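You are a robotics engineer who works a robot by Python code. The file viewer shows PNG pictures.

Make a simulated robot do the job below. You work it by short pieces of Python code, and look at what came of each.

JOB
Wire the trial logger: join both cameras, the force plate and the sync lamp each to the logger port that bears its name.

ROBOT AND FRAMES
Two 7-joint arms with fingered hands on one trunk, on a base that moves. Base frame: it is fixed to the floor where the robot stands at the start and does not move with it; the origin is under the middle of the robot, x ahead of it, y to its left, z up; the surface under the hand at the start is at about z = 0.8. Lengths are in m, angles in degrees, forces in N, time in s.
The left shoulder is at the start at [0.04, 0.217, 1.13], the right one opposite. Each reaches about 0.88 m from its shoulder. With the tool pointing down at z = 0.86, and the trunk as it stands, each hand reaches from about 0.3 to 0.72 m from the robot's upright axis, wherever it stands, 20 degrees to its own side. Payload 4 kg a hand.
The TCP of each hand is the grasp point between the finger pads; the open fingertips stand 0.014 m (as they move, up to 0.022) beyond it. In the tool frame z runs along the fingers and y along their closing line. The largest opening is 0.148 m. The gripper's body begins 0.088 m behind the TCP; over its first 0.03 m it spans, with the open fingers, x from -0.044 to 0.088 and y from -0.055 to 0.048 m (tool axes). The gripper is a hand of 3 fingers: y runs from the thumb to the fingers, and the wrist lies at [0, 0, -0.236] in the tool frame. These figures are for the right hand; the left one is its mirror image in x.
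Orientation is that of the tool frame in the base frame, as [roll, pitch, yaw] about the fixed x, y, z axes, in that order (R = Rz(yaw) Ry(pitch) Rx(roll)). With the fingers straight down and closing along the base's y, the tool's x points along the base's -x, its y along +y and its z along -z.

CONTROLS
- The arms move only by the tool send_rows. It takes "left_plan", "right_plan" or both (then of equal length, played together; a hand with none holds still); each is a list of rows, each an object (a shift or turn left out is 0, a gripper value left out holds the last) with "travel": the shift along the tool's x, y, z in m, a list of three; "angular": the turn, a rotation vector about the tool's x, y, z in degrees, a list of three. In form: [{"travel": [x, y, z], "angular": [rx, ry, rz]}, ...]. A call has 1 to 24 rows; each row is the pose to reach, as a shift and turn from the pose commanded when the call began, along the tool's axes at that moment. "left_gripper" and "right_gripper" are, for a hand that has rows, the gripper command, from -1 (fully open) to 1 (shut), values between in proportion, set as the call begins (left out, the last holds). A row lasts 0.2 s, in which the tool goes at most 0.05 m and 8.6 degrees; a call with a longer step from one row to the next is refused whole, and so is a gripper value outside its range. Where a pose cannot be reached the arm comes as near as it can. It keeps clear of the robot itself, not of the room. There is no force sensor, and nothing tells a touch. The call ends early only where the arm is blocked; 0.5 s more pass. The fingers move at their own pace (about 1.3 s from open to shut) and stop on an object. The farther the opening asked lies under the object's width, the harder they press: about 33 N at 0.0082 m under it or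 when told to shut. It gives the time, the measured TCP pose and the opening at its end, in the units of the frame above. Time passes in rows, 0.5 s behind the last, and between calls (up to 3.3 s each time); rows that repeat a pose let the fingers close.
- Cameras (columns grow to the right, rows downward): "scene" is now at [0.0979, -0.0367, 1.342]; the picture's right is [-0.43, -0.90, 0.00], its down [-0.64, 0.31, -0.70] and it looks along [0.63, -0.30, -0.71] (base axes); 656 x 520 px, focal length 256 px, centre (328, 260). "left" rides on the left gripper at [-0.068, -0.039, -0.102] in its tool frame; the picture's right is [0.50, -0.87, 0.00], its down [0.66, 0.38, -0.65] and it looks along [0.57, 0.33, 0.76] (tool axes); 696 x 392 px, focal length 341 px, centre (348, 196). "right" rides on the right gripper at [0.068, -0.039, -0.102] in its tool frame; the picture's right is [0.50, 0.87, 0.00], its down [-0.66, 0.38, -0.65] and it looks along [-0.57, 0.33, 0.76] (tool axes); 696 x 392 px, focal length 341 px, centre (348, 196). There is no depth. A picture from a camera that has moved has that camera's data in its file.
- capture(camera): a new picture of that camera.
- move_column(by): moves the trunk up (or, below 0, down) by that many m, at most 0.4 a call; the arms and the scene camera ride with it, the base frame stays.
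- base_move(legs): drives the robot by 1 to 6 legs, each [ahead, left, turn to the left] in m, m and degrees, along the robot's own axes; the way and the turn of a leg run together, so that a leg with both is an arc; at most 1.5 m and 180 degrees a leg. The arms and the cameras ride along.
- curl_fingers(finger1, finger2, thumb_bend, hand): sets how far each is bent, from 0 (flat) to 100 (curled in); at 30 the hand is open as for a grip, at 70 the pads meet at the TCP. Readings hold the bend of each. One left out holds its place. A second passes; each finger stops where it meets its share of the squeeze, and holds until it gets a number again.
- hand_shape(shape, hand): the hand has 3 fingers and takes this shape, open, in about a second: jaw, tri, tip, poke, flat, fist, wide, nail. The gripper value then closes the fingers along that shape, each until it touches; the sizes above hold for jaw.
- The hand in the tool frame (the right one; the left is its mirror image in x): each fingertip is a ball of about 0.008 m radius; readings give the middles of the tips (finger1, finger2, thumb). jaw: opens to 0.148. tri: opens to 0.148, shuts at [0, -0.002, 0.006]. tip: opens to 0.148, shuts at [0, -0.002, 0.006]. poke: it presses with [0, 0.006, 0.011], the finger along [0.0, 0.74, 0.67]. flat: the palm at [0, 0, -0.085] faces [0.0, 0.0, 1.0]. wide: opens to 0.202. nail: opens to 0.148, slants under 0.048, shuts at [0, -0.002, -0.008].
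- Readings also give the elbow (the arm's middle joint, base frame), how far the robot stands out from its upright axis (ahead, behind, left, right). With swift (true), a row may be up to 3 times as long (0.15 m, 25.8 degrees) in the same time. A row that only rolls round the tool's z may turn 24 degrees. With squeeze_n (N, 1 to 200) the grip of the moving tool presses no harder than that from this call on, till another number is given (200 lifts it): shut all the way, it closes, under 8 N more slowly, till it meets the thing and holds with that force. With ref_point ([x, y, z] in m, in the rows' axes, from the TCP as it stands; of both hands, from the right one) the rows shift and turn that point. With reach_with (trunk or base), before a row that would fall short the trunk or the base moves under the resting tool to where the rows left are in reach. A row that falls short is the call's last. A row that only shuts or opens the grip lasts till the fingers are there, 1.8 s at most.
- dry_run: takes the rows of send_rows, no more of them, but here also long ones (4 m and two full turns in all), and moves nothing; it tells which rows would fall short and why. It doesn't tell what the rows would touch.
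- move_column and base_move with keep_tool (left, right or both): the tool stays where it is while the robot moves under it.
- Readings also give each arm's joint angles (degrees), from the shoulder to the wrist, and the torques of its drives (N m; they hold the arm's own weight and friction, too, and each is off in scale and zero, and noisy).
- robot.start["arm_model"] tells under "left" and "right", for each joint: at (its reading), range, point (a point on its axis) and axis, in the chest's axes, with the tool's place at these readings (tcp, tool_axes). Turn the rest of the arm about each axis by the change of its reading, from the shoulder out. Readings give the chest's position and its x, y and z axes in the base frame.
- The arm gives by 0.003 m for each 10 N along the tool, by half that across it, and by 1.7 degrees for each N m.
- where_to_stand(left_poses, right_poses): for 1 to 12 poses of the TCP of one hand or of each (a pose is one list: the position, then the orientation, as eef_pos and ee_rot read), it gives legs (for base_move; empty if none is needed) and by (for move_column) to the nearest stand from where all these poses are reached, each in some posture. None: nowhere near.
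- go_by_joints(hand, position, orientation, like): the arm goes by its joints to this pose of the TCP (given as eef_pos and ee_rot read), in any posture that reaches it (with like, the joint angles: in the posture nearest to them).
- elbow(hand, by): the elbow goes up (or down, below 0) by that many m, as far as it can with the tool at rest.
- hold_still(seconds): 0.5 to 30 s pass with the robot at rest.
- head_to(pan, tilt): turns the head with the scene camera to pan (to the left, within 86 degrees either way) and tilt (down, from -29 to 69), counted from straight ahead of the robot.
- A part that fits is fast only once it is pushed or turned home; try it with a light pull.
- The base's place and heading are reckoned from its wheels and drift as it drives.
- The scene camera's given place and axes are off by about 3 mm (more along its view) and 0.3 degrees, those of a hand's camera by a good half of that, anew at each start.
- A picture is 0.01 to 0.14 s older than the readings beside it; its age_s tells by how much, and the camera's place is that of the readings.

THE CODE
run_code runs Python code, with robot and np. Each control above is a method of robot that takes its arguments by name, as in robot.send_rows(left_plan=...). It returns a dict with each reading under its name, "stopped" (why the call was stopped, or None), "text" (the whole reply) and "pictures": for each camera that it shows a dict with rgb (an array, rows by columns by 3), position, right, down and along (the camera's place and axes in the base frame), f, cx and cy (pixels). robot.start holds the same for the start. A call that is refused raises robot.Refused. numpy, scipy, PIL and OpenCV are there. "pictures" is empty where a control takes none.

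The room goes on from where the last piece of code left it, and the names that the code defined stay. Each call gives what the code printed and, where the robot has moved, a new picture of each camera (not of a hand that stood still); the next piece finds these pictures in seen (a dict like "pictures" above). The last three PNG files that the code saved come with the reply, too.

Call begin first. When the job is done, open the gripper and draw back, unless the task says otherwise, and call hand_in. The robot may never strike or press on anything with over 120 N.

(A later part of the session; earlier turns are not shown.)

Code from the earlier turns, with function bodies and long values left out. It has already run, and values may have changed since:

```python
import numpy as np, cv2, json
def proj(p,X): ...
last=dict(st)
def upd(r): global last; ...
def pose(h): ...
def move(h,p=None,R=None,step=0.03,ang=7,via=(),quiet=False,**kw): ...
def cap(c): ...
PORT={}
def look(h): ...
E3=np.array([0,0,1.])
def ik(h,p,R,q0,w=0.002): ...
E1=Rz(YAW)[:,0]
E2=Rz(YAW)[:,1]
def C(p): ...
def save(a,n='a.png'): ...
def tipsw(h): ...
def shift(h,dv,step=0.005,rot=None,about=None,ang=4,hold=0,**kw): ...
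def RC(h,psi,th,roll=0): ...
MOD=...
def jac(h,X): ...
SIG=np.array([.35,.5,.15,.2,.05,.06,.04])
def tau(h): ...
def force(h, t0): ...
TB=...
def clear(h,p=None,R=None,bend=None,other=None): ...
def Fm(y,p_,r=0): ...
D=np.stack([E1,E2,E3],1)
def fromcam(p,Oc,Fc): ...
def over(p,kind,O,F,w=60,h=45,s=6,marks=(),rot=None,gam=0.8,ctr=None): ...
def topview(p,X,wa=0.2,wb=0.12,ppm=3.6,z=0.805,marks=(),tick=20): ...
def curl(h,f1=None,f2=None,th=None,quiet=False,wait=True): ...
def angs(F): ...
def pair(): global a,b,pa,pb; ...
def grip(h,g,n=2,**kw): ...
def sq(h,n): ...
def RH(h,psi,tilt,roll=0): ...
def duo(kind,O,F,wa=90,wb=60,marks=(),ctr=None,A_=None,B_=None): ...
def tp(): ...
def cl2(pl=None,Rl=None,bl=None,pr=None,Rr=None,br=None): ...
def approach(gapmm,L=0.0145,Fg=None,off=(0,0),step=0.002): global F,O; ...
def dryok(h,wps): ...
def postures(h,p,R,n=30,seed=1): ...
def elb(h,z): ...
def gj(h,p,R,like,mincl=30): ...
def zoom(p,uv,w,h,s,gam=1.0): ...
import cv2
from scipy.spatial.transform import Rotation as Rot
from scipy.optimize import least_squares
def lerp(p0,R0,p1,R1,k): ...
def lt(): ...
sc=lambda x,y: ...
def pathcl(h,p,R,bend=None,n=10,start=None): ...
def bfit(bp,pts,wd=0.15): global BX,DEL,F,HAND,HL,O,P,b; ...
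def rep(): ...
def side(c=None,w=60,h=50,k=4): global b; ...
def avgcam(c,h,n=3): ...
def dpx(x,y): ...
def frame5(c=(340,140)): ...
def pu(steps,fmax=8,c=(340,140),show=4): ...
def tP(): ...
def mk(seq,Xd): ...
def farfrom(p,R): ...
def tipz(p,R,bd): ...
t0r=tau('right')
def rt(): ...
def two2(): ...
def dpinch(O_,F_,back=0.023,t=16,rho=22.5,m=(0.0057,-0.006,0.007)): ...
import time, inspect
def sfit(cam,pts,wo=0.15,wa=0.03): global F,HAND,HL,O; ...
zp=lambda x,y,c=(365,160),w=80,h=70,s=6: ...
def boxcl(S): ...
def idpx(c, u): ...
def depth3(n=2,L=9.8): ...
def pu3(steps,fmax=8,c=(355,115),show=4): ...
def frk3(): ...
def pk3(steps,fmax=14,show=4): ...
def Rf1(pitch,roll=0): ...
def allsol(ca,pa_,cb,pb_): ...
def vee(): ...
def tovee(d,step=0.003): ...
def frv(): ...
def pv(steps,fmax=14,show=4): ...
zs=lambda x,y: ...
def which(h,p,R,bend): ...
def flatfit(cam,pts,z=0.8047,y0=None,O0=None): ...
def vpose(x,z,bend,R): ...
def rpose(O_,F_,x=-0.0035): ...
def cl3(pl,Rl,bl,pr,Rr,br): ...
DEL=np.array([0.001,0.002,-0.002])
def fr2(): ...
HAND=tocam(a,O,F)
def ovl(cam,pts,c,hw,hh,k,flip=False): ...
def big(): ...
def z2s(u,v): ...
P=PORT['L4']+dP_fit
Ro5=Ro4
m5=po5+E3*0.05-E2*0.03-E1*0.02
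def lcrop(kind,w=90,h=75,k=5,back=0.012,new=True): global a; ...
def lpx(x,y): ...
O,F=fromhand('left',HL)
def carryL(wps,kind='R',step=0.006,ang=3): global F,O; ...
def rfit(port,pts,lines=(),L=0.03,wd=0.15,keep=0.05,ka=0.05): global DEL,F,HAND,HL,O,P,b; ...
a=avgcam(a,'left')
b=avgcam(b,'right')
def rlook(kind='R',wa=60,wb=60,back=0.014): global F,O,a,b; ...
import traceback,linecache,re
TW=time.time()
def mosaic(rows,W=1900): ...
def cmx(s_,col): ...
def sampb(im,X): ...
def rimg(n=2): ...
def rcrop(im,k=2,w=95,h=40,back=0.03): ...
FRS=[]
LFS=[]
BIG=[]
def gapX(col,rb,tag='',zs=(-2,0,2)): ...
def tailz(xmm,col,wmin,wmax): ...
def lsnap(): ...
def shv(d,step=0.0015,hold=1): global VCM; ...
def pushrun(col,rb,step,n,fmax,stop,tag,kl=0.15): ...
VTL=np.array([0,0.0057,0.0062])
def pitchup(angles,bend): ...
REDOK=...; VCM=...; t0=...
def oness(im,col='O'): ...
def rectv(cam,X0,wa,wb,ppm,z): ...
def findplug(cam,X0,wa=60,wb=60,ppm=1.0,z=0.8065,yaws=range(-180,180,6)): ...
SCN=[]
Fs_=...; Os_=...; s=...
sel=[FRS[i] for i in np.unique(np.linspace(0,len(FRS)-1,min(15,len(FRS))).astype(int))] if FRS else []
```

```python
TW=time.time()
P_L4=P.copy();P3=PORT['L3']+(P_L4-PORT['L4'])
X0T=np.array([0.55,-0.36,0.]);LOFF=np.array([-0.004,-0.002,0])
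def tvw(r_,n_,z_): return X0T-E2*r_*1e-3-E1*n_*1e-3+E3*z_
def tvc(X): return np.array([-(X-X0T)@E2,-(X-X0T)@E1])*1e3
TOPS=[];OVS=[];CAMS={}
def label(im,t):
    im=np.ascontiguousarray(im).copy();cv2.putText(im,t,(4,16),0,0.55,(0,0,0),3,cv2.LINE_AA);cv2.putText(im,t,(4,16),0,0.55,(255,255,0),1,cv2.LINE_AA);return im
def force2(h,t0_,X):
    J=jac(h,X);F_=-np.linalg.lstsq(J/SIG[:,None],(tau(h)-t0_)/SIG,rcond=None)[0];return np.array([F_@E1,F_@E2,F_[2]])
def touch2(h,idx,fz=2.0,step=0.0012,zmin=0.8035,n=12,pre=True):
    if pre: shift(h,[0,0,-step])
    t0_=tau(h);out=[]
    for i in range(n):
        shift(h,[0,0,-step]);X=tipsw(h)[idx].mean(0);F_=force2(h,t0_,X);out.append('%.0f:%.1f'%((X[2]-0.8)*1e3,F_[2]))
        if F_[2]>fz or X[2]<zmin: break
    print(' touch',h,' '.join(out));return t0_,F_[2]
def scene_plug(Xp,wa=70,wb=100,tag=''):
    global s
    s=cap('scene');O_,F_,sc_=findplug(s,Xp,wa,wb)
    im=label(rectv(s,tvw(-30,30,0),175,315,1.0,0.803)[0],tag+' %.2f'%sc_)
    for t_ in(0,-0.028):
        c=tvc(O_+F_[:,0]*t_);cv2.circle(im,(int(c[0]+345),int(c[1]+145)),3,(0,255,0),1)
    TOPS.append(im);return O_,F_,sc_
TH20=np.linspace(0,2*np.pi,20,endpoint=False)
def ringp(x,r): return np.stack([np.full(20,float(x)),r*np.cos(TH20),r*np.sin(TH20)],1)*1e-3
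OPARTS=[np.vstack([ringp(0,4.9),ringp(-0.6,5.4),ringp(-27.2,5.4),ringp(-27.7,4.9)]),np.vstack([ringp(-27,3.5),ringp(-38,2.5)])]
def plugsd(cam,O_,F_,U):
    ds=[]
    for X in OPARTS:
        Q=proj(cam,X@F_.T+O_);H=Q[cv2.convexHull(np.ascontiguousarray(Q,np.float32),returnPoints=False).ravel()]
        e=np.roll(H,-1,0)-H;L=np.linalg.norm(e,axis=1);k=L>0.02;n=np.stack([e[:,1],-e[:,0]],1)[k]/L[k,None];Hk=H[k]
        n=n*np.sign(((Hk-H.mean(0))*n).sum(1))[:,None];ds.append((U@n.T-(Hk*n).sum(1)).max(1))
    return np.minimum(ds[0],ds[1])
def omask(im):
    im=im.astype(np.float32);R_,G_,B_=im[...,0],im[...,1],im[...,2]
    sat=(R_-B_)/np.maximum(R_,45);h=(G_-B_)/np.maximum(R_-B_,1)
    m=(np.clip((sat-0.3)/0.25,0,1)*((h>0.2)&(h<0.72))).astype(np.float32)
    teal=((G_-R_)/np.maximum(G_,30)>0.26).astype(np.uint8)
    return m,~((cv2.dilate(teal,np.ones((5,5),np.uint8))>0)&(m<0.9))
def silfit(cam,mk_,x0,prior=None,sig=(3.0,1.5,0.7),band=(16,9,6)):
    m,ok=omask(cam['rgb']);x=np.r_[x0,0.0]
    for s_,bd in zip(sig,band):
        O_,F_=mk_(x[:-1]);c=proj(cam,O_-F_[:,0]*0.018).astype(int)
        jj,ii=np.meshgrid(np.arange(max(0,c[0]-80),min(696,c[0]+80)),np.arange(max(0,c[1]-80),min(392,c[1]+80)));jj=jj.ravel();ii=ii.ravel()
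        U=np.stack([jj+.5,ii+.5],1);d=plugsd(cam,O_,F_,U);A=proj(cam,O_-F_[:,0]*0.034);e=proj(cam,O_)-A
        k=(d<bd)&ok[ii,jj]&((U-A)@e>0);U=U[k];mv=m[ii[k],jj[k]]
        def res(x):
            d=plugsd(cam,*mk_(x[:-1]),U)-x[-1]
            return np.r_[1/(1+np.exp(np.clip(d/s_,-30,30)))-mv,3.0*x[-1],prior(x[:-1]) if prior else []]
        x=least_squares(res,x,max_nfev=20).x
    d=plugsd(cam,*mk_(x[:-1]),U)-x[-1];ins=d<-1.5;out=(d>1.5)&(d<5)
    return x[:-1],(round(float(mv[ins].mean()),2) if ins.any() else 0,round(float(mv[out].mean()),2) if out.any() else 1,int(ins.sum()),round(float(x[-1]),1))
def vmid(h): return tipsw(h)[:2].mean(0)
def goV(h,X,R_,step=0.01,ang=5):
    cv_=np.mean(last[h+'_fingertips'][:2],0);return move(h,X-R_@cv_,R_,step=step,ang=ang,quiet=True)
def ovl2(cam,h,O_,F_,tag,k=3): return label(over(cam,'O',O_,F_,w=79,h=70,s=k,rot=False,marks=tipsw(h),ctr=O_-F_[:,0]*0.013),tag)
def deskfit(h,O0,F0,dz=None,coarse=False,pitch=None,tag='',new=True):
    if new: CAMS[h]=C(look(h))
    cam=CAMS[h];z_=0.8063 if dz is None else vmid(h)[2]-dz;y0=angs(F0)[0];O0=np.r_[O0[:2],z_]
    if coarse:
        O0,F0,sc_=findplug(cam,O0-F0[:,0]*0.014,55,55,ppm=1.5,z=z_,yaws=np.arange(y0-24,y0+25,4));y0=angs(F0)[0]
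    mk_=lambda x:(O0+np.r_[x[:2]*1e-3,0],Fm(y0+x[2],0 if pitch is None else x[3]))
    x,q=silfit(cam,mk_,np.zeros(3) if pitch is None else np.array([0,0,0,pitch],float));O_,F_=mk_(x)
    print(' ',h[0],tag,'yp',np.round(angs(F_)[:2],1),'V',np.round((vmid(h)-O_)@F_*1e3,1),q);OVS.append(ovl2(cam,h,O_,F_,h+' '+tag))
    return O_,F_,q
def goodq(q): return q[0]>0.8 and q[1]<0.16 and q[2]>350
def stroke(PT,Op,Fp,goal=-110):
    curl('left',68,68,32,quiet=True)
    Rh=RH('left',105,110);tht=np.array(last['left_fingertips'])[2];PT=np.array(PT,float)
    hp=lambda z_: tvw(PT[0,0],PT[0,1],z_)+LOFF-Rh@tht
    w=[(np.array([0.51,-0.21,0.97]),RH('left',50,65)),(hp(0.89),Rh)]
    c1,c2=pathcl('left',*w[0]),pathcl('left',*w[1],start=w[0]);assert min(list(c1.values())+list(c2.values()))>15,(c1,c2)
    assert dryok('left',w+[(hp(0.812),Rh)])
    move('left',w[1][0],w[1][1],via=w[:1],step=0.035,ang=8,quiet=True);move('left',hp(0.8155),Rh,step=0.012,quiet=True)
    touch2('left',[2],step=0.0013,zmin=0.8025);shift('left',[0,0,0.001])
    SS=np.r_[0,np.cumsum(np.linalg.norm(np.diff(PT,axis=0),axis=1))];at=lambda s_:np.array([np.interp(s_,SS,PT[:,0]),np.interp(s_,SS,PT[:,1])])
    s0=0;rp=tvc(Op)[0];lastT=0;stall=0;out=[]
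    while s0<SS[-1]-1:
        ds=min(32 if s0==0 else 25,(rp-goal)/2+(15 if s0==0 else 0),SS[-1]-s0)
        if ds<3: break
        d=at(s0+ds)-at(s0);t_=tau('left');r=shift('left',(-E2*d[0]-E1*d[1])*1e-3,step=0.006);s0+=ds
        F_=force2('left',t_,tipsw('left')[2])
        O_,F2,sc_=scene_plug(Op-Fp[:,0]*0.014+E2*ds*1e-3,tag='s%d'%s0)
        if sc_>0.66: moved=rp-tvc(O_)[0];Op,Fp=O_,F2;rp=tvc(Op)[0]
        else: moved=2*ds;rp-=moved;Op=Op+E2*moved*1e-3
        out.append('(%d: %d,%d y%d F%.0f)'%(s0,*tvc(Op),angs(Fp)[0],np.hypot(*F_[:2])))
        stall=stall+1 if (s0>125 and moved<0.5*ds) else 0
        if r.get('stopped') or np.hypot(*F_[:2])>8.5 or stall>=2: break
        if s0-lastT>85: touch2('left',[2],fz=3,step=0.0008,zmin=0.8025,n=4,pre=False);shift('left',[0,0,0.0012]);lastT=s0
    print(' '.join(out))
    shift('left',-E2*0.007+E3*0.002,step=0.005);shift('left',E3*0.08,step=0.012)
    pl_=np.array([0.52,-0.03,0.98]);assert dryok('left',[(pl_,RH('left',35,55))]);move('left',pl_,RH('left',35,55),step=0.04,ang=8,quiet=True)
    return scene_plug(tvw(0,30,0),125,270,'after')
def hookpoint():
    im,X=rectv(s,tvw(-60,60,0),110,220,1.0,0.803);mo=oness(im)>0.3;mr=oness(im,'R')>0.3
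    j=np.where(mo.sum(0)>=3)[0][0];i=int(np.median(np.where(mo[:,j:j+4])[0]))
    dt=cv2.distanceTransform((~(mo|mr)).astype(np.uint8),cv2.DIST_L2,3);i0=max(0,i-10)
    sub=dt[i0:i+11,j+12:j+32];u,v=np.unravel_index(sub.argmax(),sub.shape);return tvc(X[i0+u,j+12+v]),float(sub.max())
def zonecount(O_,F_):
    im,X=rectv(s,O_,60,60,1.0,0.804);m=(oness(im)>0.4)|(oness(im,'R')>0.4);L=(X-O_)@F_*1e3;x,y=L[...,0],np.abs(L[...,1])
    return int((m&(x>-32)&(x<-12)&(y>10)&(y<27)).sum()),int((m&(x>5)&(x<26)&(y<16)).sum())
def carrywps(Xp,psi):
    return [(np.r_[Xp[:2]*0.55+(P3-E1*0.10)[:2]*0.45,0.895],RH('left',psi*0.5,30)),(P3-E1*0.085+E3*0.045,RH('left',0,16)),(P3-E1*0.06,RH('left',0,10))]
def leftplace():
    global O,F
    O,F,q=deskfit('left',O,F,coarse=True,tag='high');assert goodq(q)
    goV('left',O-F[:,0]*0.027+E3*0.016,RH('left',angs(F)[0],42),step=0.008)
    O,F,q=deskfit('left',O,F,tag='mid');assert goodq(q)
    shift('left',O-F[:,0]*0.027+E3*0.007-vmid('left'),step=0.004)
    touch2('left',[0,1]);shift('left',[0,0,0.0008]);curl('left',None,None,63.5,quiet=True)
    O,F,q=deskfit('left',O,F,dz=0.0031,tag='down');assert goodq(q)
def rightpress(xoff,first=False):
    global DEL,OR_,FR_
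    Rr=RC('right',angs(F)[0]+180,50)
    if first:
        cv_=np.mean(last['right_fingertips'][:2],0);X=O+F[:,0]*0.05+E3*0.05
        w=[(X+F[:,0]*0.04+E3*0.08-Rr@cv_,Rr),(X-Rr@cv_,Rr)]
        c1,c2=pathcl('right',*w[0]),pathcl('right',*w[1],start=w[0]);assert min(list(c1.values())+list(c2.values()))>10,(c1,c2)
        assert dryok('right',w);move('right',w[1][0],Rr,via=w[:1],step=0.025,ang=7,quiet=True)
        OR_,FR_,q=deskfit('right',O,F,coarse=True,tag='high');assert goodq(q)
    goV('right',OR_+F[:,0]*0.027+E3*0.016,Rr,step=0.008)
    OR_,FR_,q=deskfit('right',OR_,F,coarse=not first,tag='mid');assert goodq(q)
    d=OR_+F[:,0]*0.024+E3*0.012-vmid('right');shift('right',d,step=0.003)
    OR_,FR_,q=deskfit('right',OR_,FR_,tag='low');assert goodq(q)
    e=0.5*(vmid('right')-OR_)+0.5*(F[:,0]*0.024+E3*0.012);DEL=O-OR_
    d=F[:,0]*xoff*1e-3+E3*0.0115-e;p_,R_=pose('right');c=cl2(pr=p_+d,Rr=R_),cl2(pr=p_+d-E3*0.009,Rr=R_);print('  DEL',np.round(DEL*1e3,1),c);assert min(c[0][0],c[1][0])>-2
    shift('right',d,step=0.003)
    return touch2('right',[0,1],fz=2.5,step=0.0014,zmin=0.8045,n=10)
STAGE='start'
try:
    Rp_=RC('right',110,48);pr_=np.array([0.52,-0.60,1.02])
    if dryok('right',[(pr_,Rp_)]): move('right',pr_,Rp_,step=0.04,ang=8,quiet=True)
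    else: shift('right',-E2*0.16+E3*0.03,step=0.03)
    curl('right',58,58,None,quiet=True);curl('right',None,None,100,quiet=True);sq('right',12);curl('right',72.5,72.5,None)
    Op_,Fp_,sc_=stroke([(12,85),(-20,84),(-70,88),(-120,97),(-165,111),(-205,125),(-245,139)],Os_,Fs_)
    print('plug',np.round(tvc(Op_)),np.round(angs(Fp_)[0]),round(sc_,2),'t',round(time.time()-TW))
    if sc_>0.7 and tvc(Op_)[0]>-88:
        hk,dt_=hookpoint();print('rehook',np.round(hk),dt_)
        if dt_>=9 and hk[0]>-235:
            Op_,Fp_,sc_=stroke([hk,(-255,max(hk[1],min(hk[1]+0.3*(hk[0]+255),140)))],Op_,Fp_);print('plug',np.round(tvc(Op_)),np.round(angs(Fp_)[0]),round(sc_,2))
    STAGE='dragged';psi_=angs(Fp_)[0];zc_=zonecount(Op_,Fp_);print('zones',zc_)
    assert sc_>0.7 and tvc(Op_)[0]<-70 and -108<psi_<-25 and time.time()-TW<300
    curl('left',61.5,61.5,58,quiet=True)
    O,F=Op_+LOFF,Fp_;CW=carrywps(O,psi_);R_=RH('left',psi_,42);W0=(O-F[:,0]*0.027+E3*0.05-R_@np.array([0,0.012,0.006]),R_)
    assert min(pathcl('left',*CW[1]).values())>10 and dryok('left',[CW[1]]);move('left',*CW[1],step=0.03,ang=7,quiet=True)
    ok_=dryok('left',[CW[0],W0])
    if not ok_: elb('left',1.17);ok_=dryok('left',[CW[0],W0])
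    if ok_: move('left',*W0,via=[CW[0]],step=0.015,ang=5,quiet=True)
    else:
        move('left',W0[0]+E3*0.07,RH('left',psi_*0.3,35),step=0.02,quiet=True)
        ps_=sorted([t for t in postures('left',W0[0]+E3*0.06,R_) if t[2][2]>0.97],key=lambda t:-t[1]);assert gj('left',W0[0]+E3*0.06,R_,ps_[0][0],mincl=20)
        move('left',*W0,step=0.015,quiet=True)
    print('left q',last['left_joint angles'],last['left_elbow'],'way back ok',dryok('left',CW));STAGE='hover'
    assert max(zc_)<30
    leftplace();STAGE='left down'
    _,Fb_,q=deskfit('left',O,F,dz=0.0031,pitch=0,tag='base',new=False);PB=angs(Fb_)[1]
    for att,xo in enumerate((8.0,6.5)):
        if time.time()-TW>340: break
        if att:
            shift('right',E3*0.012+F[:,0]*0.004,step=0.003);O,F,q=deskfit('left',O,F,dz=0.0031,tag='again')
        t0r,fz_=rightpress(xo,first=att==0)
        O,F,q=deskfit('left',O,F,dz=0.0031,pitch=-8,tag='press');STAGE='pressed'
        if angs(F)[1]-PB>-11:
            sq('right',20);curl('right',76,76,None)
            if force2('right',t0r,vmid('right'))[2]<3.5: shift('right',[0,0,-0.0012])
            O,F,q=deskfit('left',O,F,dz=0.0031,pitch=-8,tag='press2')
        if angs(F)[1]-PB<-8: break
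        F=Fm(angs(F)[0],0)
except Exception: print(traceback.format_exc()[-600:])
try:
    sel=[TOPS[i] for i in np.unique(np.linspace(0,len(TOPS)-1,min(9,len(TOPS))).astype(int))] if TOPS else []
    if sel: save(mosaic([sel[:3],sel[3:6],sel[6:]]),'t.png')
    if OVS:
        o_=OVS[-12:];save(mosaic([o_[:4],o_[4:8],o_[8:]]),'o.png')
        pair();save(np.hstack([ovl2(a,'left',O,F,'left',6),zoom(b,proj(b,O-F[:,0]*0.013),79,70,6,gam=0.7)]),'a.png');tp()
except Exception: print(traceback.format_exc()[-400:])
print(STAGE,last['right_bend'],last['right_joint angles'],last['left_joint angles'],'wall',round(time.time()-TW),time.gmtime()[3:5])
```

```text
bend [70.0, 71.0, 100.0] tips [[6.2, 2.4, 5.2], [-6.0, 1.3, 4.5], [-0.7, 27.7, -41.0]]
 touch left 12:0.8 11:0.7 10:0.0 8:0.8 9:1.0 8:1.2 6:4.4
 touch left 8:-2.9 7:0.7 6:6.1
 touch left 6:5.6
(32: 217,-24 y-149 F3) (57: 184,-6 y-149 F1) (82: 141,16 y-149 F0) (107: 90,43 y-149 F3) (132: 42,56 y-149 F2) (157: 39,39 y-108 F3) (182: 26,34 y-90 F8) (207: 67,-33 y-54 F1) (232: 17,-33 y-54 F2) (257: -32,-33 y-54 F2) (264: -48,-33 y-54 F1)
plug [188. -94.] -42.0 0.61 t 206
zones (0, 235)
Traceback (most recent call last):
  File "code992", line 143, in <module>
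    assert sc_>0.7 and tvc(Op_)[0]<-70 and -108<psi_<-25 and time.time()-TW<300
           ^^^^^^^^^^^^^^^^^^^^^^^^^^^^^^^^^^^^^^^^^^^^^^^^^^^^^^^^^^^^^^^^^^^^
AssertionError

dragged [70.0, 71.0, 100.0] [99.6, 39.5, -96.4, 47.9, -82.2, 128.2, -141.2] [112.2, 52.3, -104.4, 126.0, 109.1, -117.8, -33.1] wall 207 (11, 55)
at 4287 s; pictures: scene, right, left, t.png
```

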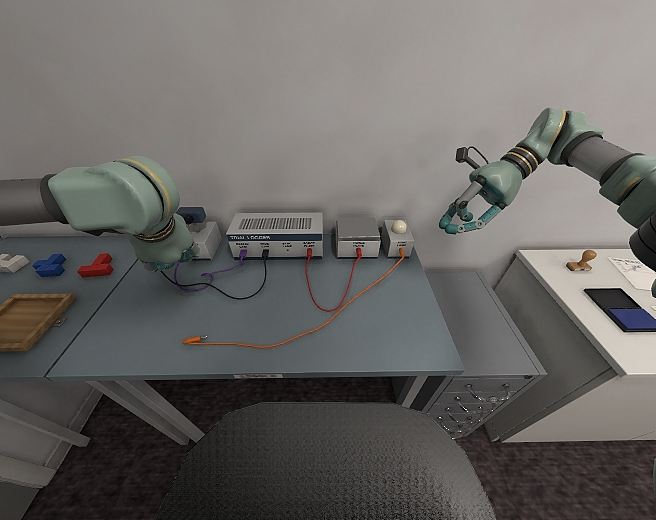

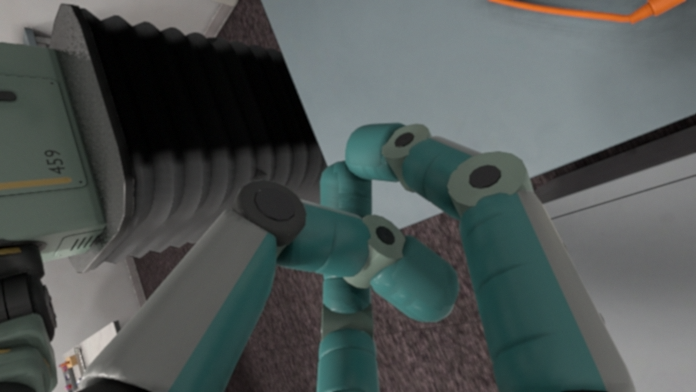

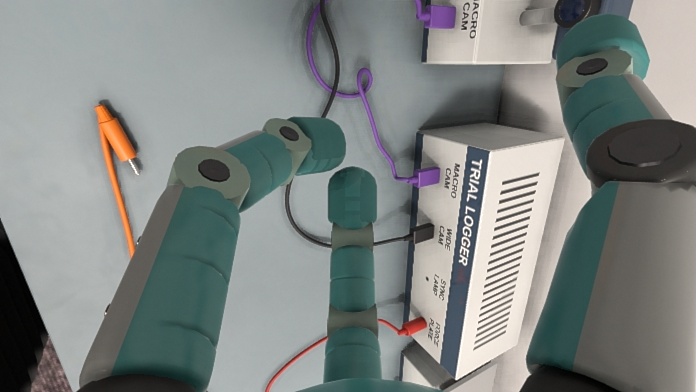

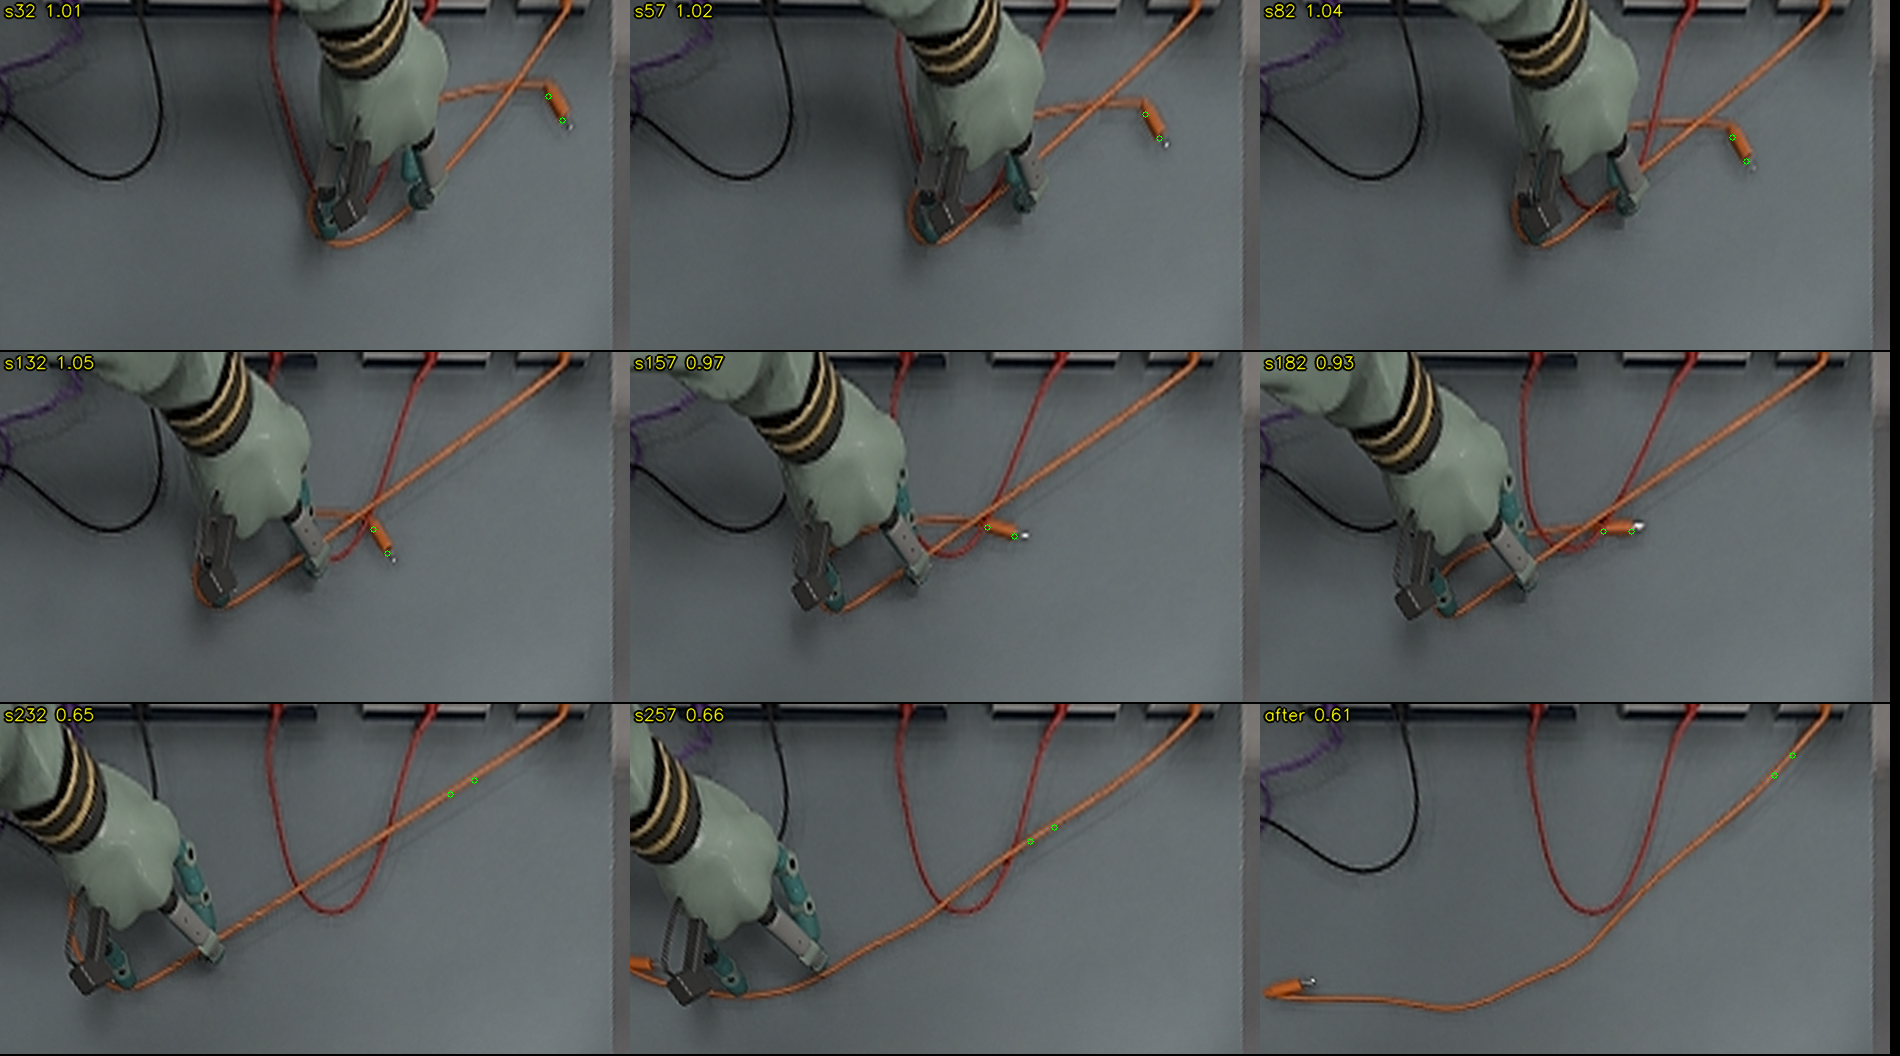

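```python
TW=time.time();TOPS=[];OVS=[]
def goodq(q): return q[0]>0.7 and q[1]<0.22 and q[2]>280
def leaddir(cam,O_,F_):
    T=O_-F_[:,0]*0.038;im,X=rectv(cam,T,50,50,1.0,0.8045);m=omask(im)[0]>0.5;L=(X-T)@Fm(angs(F_)[0],0)*1e3;x,y=L[...,0],L[...,1];r=np.hypot(x,y)
    k=m&(r>14)&(r<42)&~((x>0)&(np.abs(y)<10.5))
    if k.sum()<25: return None
    th=np.degrees(np.arctan2(y[k],x[k]));cand=np.arange(-180,180,4.0)
    c=cand[int(np.argmax([(np.abs((th-c+180)%360-180)<10).sum() for c in cand]))];d=(th-c+180)%360-180
    return round(float((c+d[np.abs(d)<14].mean()+180)%360-180))
def RF(psi): return RH('left',psi+180,76)
def halfw(h='left'): T=np.array(last[h+'_fingertips']);return float(np.linalg.norm(T[0]-T[1])*500)
def shp(dx,dy,dz=0,step=0.003): return shift('left',Fm(angs(F)[0],0)@np.array([dx,dy,dz],float)*1e-3,step=step)
def topshot(tag):
    global s
    s=cap('scene');TOPS.append(label(rectv(s,tvw(-60,40,0),175,315,1.0,0.803)[0],tag))
def feas(O_,psi):
    F_=Fm(psi,0);R1=RH('left',psi,42);W=(O_-F_[:,0]*0.027-R1@np.array([0,0.012,0.006]),R1)
    w=carrywps(O_,psi)[::-1]+[W];q=np.array([92,32,-110,118,45,-92,-45.]);ml=999
    for A,B in zip(w[:-1],w[1:]):
        for k in(0.34,0.67,1):
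            q,e,m=ik('left',*lerp(*A,*B,k),q);ml=min(ml,m if e<0.03 else -99)
    qr,e,m=ik('right',O_+F_[:,0]*0.02+E3*0.01,RC('right',psi+180,50),np.array([73,16,-81,61,-83,82,-101.]))
    return ml,(min(m,qr[3]-14) if e<0.03 else -99),q,qr
def hoverfit(O0,F0,tag):
    global O,F
    goV('left',np.r_[O0[:2],0.8063]-F0[:,0]*0.008+E3*0.024,RF(angs(F0)[0]),step=0.008)
    O,F,q=deskfit('left',O0,F0,coarse=True,tag=tag);assert q[0]>0.7 and q[2]>280
    th=leaddir(CAMS['left'],O,F);print('   at',np.round(tvc(O)),'lead',th);return th
def downto(x,y):
    d=O+F[:,0]*x*1e-3+F[:,1]*y*1e-3-vmid('left');d[2]=0;shift('left',d,step=0.005)
    shift('left',[0,0,0.8125-vmid('left')[2]],step=0.004);touch2('left',[0,1],step=0.0013,zmin=0.8025);shift('left',[0,0,0.001])
def openfold():
    global O,F
    th=hoverfit(O,F,'start')
    for k,dist in enumerate((46,26,16)):
        if th is not None and abs(th)>=46: break
        if k==0: downto(27,-8+halfw());shp(-7,-3);shp(-11,0.5)
        else: downto(10,-12.5+halfw());dist+=3
        shp(-3,dist);shp(1,-5);shp(0,0,20,0.005)
        th=hoverfit(O+F[:,1]*(dist-6)*1e-3,Fm(angs(F)[0]+14,0),'push%d'%k)
    assert th is not None and abs(th)>=38
def pinchdrag(way):
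    global O,F
    way=list(way)
    for att in range(3):
        curl('left',64.3,64.3,None,quiet=True);goV('left',O-F[:,0]*0.007+E3*0.013,RF(angs(F)[0]),step=0.005)
        O,F,q=deskfit('left',O,F,tag='over');assert q[0]>0.7
        downto(-7.5,0.5);sq('left',8);curl('left',69.5,69.5,None,quiet=True);print('  pinch w %.1f'%halfw())
        Vc=tvc(O-F[:,0]*0.010);pc=angs(F)[0]
        while way and halfw()>9.3:
            r_,n_,ps=way[0]
            if len(way)>1 and r_<Vc[0]-25: way.pop(0);continue
            d=np.array([r_,n_])-Vc;shift('left',(-E2*d[0]-E1*d[1])*1e-3,step=0.005,rot=[0,0,ps-pc],about=vmid('left'),ang=4);Vc=np.array([r_,n_],float);pc=ps
            print('  drag',way[0],'w %.1f'%halfw())
            if halfw()>9.3: way.pop(0)
        F=Fm(pc,0);O=np.r_[vmid('left')[:2],0.8063]+F[:,0]*0.010
        if not way:
            cam=C(look('left'));th=leaddir(cam,O,F);OVS.append(ovl2(cam,'left',O,F,'dragged %s'%th));print('  lead',th)
            if th is not None and abs(th)<142:
                for dp in(14,8,0):
                    p2=pc+(dp if th<0 else -dp);F2=Fm(p2,0);O2=O-F[:,0]*0.038+F2[:,0]*0.058;fe=feas(O2,p2)
                    if min(fe[:2])>4:
                        d=(O2-F2[:,0]*0.01)-(O-F[:,0]*0.01);d[2]=0;shift('left',d,step=0.004,rot=[0,0,p2-pc],about=vmid('left'),ang=3);O,F=O2,F2;print('  adjusted',p2);break
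        curl('left',63,63,None,quiet=True);shp(0,0,22,0.005)
        if not way: return hoverfit(O,F,'laid')
        hoverfit(O-F[:,0]*0.02,F,'lost')
    raise RuntimeError('drag failed')
def lefthover():
    global CW
    psi_=angs(F)[0];CW=carrywps(O,psi_);R_=RH('left',psi_,42);W0=(O-F[:,0]*0.027+E3*0.045-R_@np.array([0,0.012,0.006]),R_)
    up=np.r_[O[:2],0.92];w=[(up,RH('left',70,68)),(up+E1*0.04,RH('left',15,42)),CW[0]]
    shift('left',E3*0.05,step=0.015);curl('left',61.5,61.5,58,quiet=True)
    assert dryok('left',w);move('left',*w[2],via=w[:2],step=0.03,ang=8,quiet=True);topshot('hover')
    ok_=dryok('left',[W0,(W0[0]-E3*0.044,R_)])
    if not ok_: elb('left',1.17);ok_=dryok('left',[W0,(W0[0]-E3*0.044,R_)])
    if ok_: move('left',*W0,step=0.015,ang=5,quiet=True)
    else:
        ps_=sorted([t for t in postures('left',W0[0]+E3*0.06,R_) if t[2][2]>0.97],key=lambda t:-t[1]);assert gj('left',W0[0]+E3*0.06,R_,ps_[0][0],mincl=20)
        move('left',*W0,step=0.015,quiet=True)
    print('left q',last['left_joint angles'],last['left_elbow'],'way back ok',dryok('left',CW))
def lever(guard,first=True):
    global O,F,PB,t0r,STAGE
    _,Fb_,q=deskfit('left',O,F,dz=0.0031,pitch=0,tag='base',new=False);PB=angs(Fb_)[1]
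    for att,xo in enumerate((8.0,6.5)):
        if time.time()-TW>guard: return False
        if att:
            shift('right',E3*0.012+F[:,0]*0.004,step=0.003);O,F,q=deskfit('left',O,F,dz=0.0031,tag='again')
        t0r,fz_=rightpress(xo,first=first and att==0)
        O,F,q=deskfit('left',O,F,dz=0.0031,pitch=-8,tag='press');STAGE='pressed'
        if angs(F)[1]-PB>-11:
            sq('right',20);curl('right',76,76,None)
            if force2('right',t0r,vmid('right'))[2]<3.5: shift('right',[0,0,-0.0012])
            O,F,q=deskfit('left',O,F,dz=0.0031,pitch=-8,tag='press2')
        if angs(F)[1]-PB<-8: return True
        F=Fm(angs(F)[0],0)
    return False
STAGE='start'
try:
    s=cap('scene');PZ=zoom(s,(322,252),94,20,10,gam=0.8)
    res_=[]
    for sh_ in((-140,48),(-128,60)):
        for ps in(-48,-56,-64,-72):
            fe=feas(tvw(*sh_,0.8063),ps);res_.append((min(fe[0],fe[1],18)-0.15*abs(ps+56),sh_,ps,round(fe[0]),round(fe[1])))
    print([r_[1:] for r_ in res_]);_,sh_,psf,_,_=max(res_,key=lambda t:t[0]);print('choose',sh_,psf)
    Vf=tvc(tvw(*sh_,0)-Fm(psf,0)[:,0]*0.010);Vg=tvc(tvw(*sh_,0)-Fm(psf,0)[:,0]*0.045)
    O,F=tvw(-303.5,138,0.8063)+LOFF,Fm(-76,0)
    curl('left',61.5,61.5,52,quiet=True)
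    R_=RF(-76);p_=O+E3*0.075-R_@np.array([0,0.012,0.006]);assert min(pathcl('left',p_,R_).values())>20 and dryok('left',[(p_,R_),(p_-E3*0.072,R_)])
    move('left',p_,R_,step=0.03,ang=8,quiet=True)
    openfold();STAGE='fold open';topshot('fold');print('t',round(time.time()-TW))
    th_=pinchdrag([(-305,60,-50),(-265,60,-85),(-220,66,-90),(round(Vg[0]),round(Vg[1]),psf-10),(round(Vf[0]),round(Vf[1]),psf)]);STAGE='laid';print('t',round(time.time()-TW))
    assert -85<angs(F)[0]<-30
    lefthover();STAGE='hover'
    assert th_ is None or abs(th_)>=112
    leftplace();STAGE='left down';print('t',round(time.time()-TW))
    print('lever',lever(400))
except Exception: print(traceback.format_exc()[-600:])
try:
    topshot('end');save(mosaic([[PZ],TOPS[-3:]]),'t.png')
    if OVS:
        o_=OVS[-16:];save(mosaic([o_[:4],o_[4:8],o_[8:12],o_[12:]]),'o.png')
        pair();save(np.hstack([ovl2(a,'left',O,F,'left',6),zoom(b,proj(b,O-F[:,0]*0.013),79,70,6,gam=0.7)]),'a.png');tp()
except Exception: print(traceback.format_exc()[-400:])
print(STAGE,last['right_bend'],last['right_joint angles'],last['left_joint angles'],'wall',round(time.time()-TW),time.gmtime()[3:5])
```

```text
[((-140, 48), -48, 13, -99), ((-140, 48), -56, 14, 22), ((-140, 48), -64, 16, 30), ((-140, 48), -72, 8, 35), ((-128, 60), -48, 12, 12), ((-128, 60), -56, 13, 27), ((-128, 60), -64, 4, 34), ((-128, 60), -72, 11, 38)]
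choose (-140, 48) -64
  l start yp [-76.5  -0. ] V [-9.5 -1.8 24.8] (1.0, 0.15, 1502, 1.8)
   at [-302.  141.] lead None
 touch left 10:-0.1 9:1.3 10:6.7
  l push0 yp [-24.4  -0. ] V [ 8.   5.4 24.7] (1.0, 0.04, 1471, 0.8)
   at [-317.  115.] lead -66
t 95
  l over yp [-24.2  -0. ] V [-9.  -0.5 13.2] (1.0, 0.04, 1490, 0.6)
 touch left 10:-0.3 10:0.9 11:2.0
  pinch w 10.6
  drag (-305, 60, -50) w 10.1
  drag (-265, 60, -85) w 10.1
  drag (-220, 66, -90) w 10.1
  drag (-180, 68, -74) w 10.1
  drag (-149, 52, -64) w 10.1
  lead -91
  adjusted -56
  l laid yp [-53.4  -0. ] V [-6.4 -0.6 24.9] (1.0, 0.0, 1191, 0.6)
   at [-128.   35.] lead -108
t 204
left q [107.4, 51.1, -131.3, 121.7, 50.4, -20.8, -126.3] [0.3235, 0.1653, 1.162] way back ok True
Traceback (most recent call last):
  File "code993", line 114, in <module>
    assert th_ is None or abs(th_)>=112
           ^^^^^^^^^^^^^^^^^^^^^^^^^^^^
AssertionError

right tips [[300.2, -185.1, 208.3], [296.5, -196.8, 209.6], [347.6, -205.6, 221.0]] 
left tips [[-28.7, 21.0, 44.7], [-28.2, -22.1, 45.4], [1.3, -1.2, 77.9]]
hover [70.0, 71.0, 100.0] [99.7, 39.5, -96.5, 47.9, -82.2, 128.3, -141.2] [107.3, 51.1, -131.3, 121.7, 50.4, -20.8, -126.3] wall 236 (12, 7)
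at 4359 s; pictures: scene, left, t.png, o.png, a.png
```

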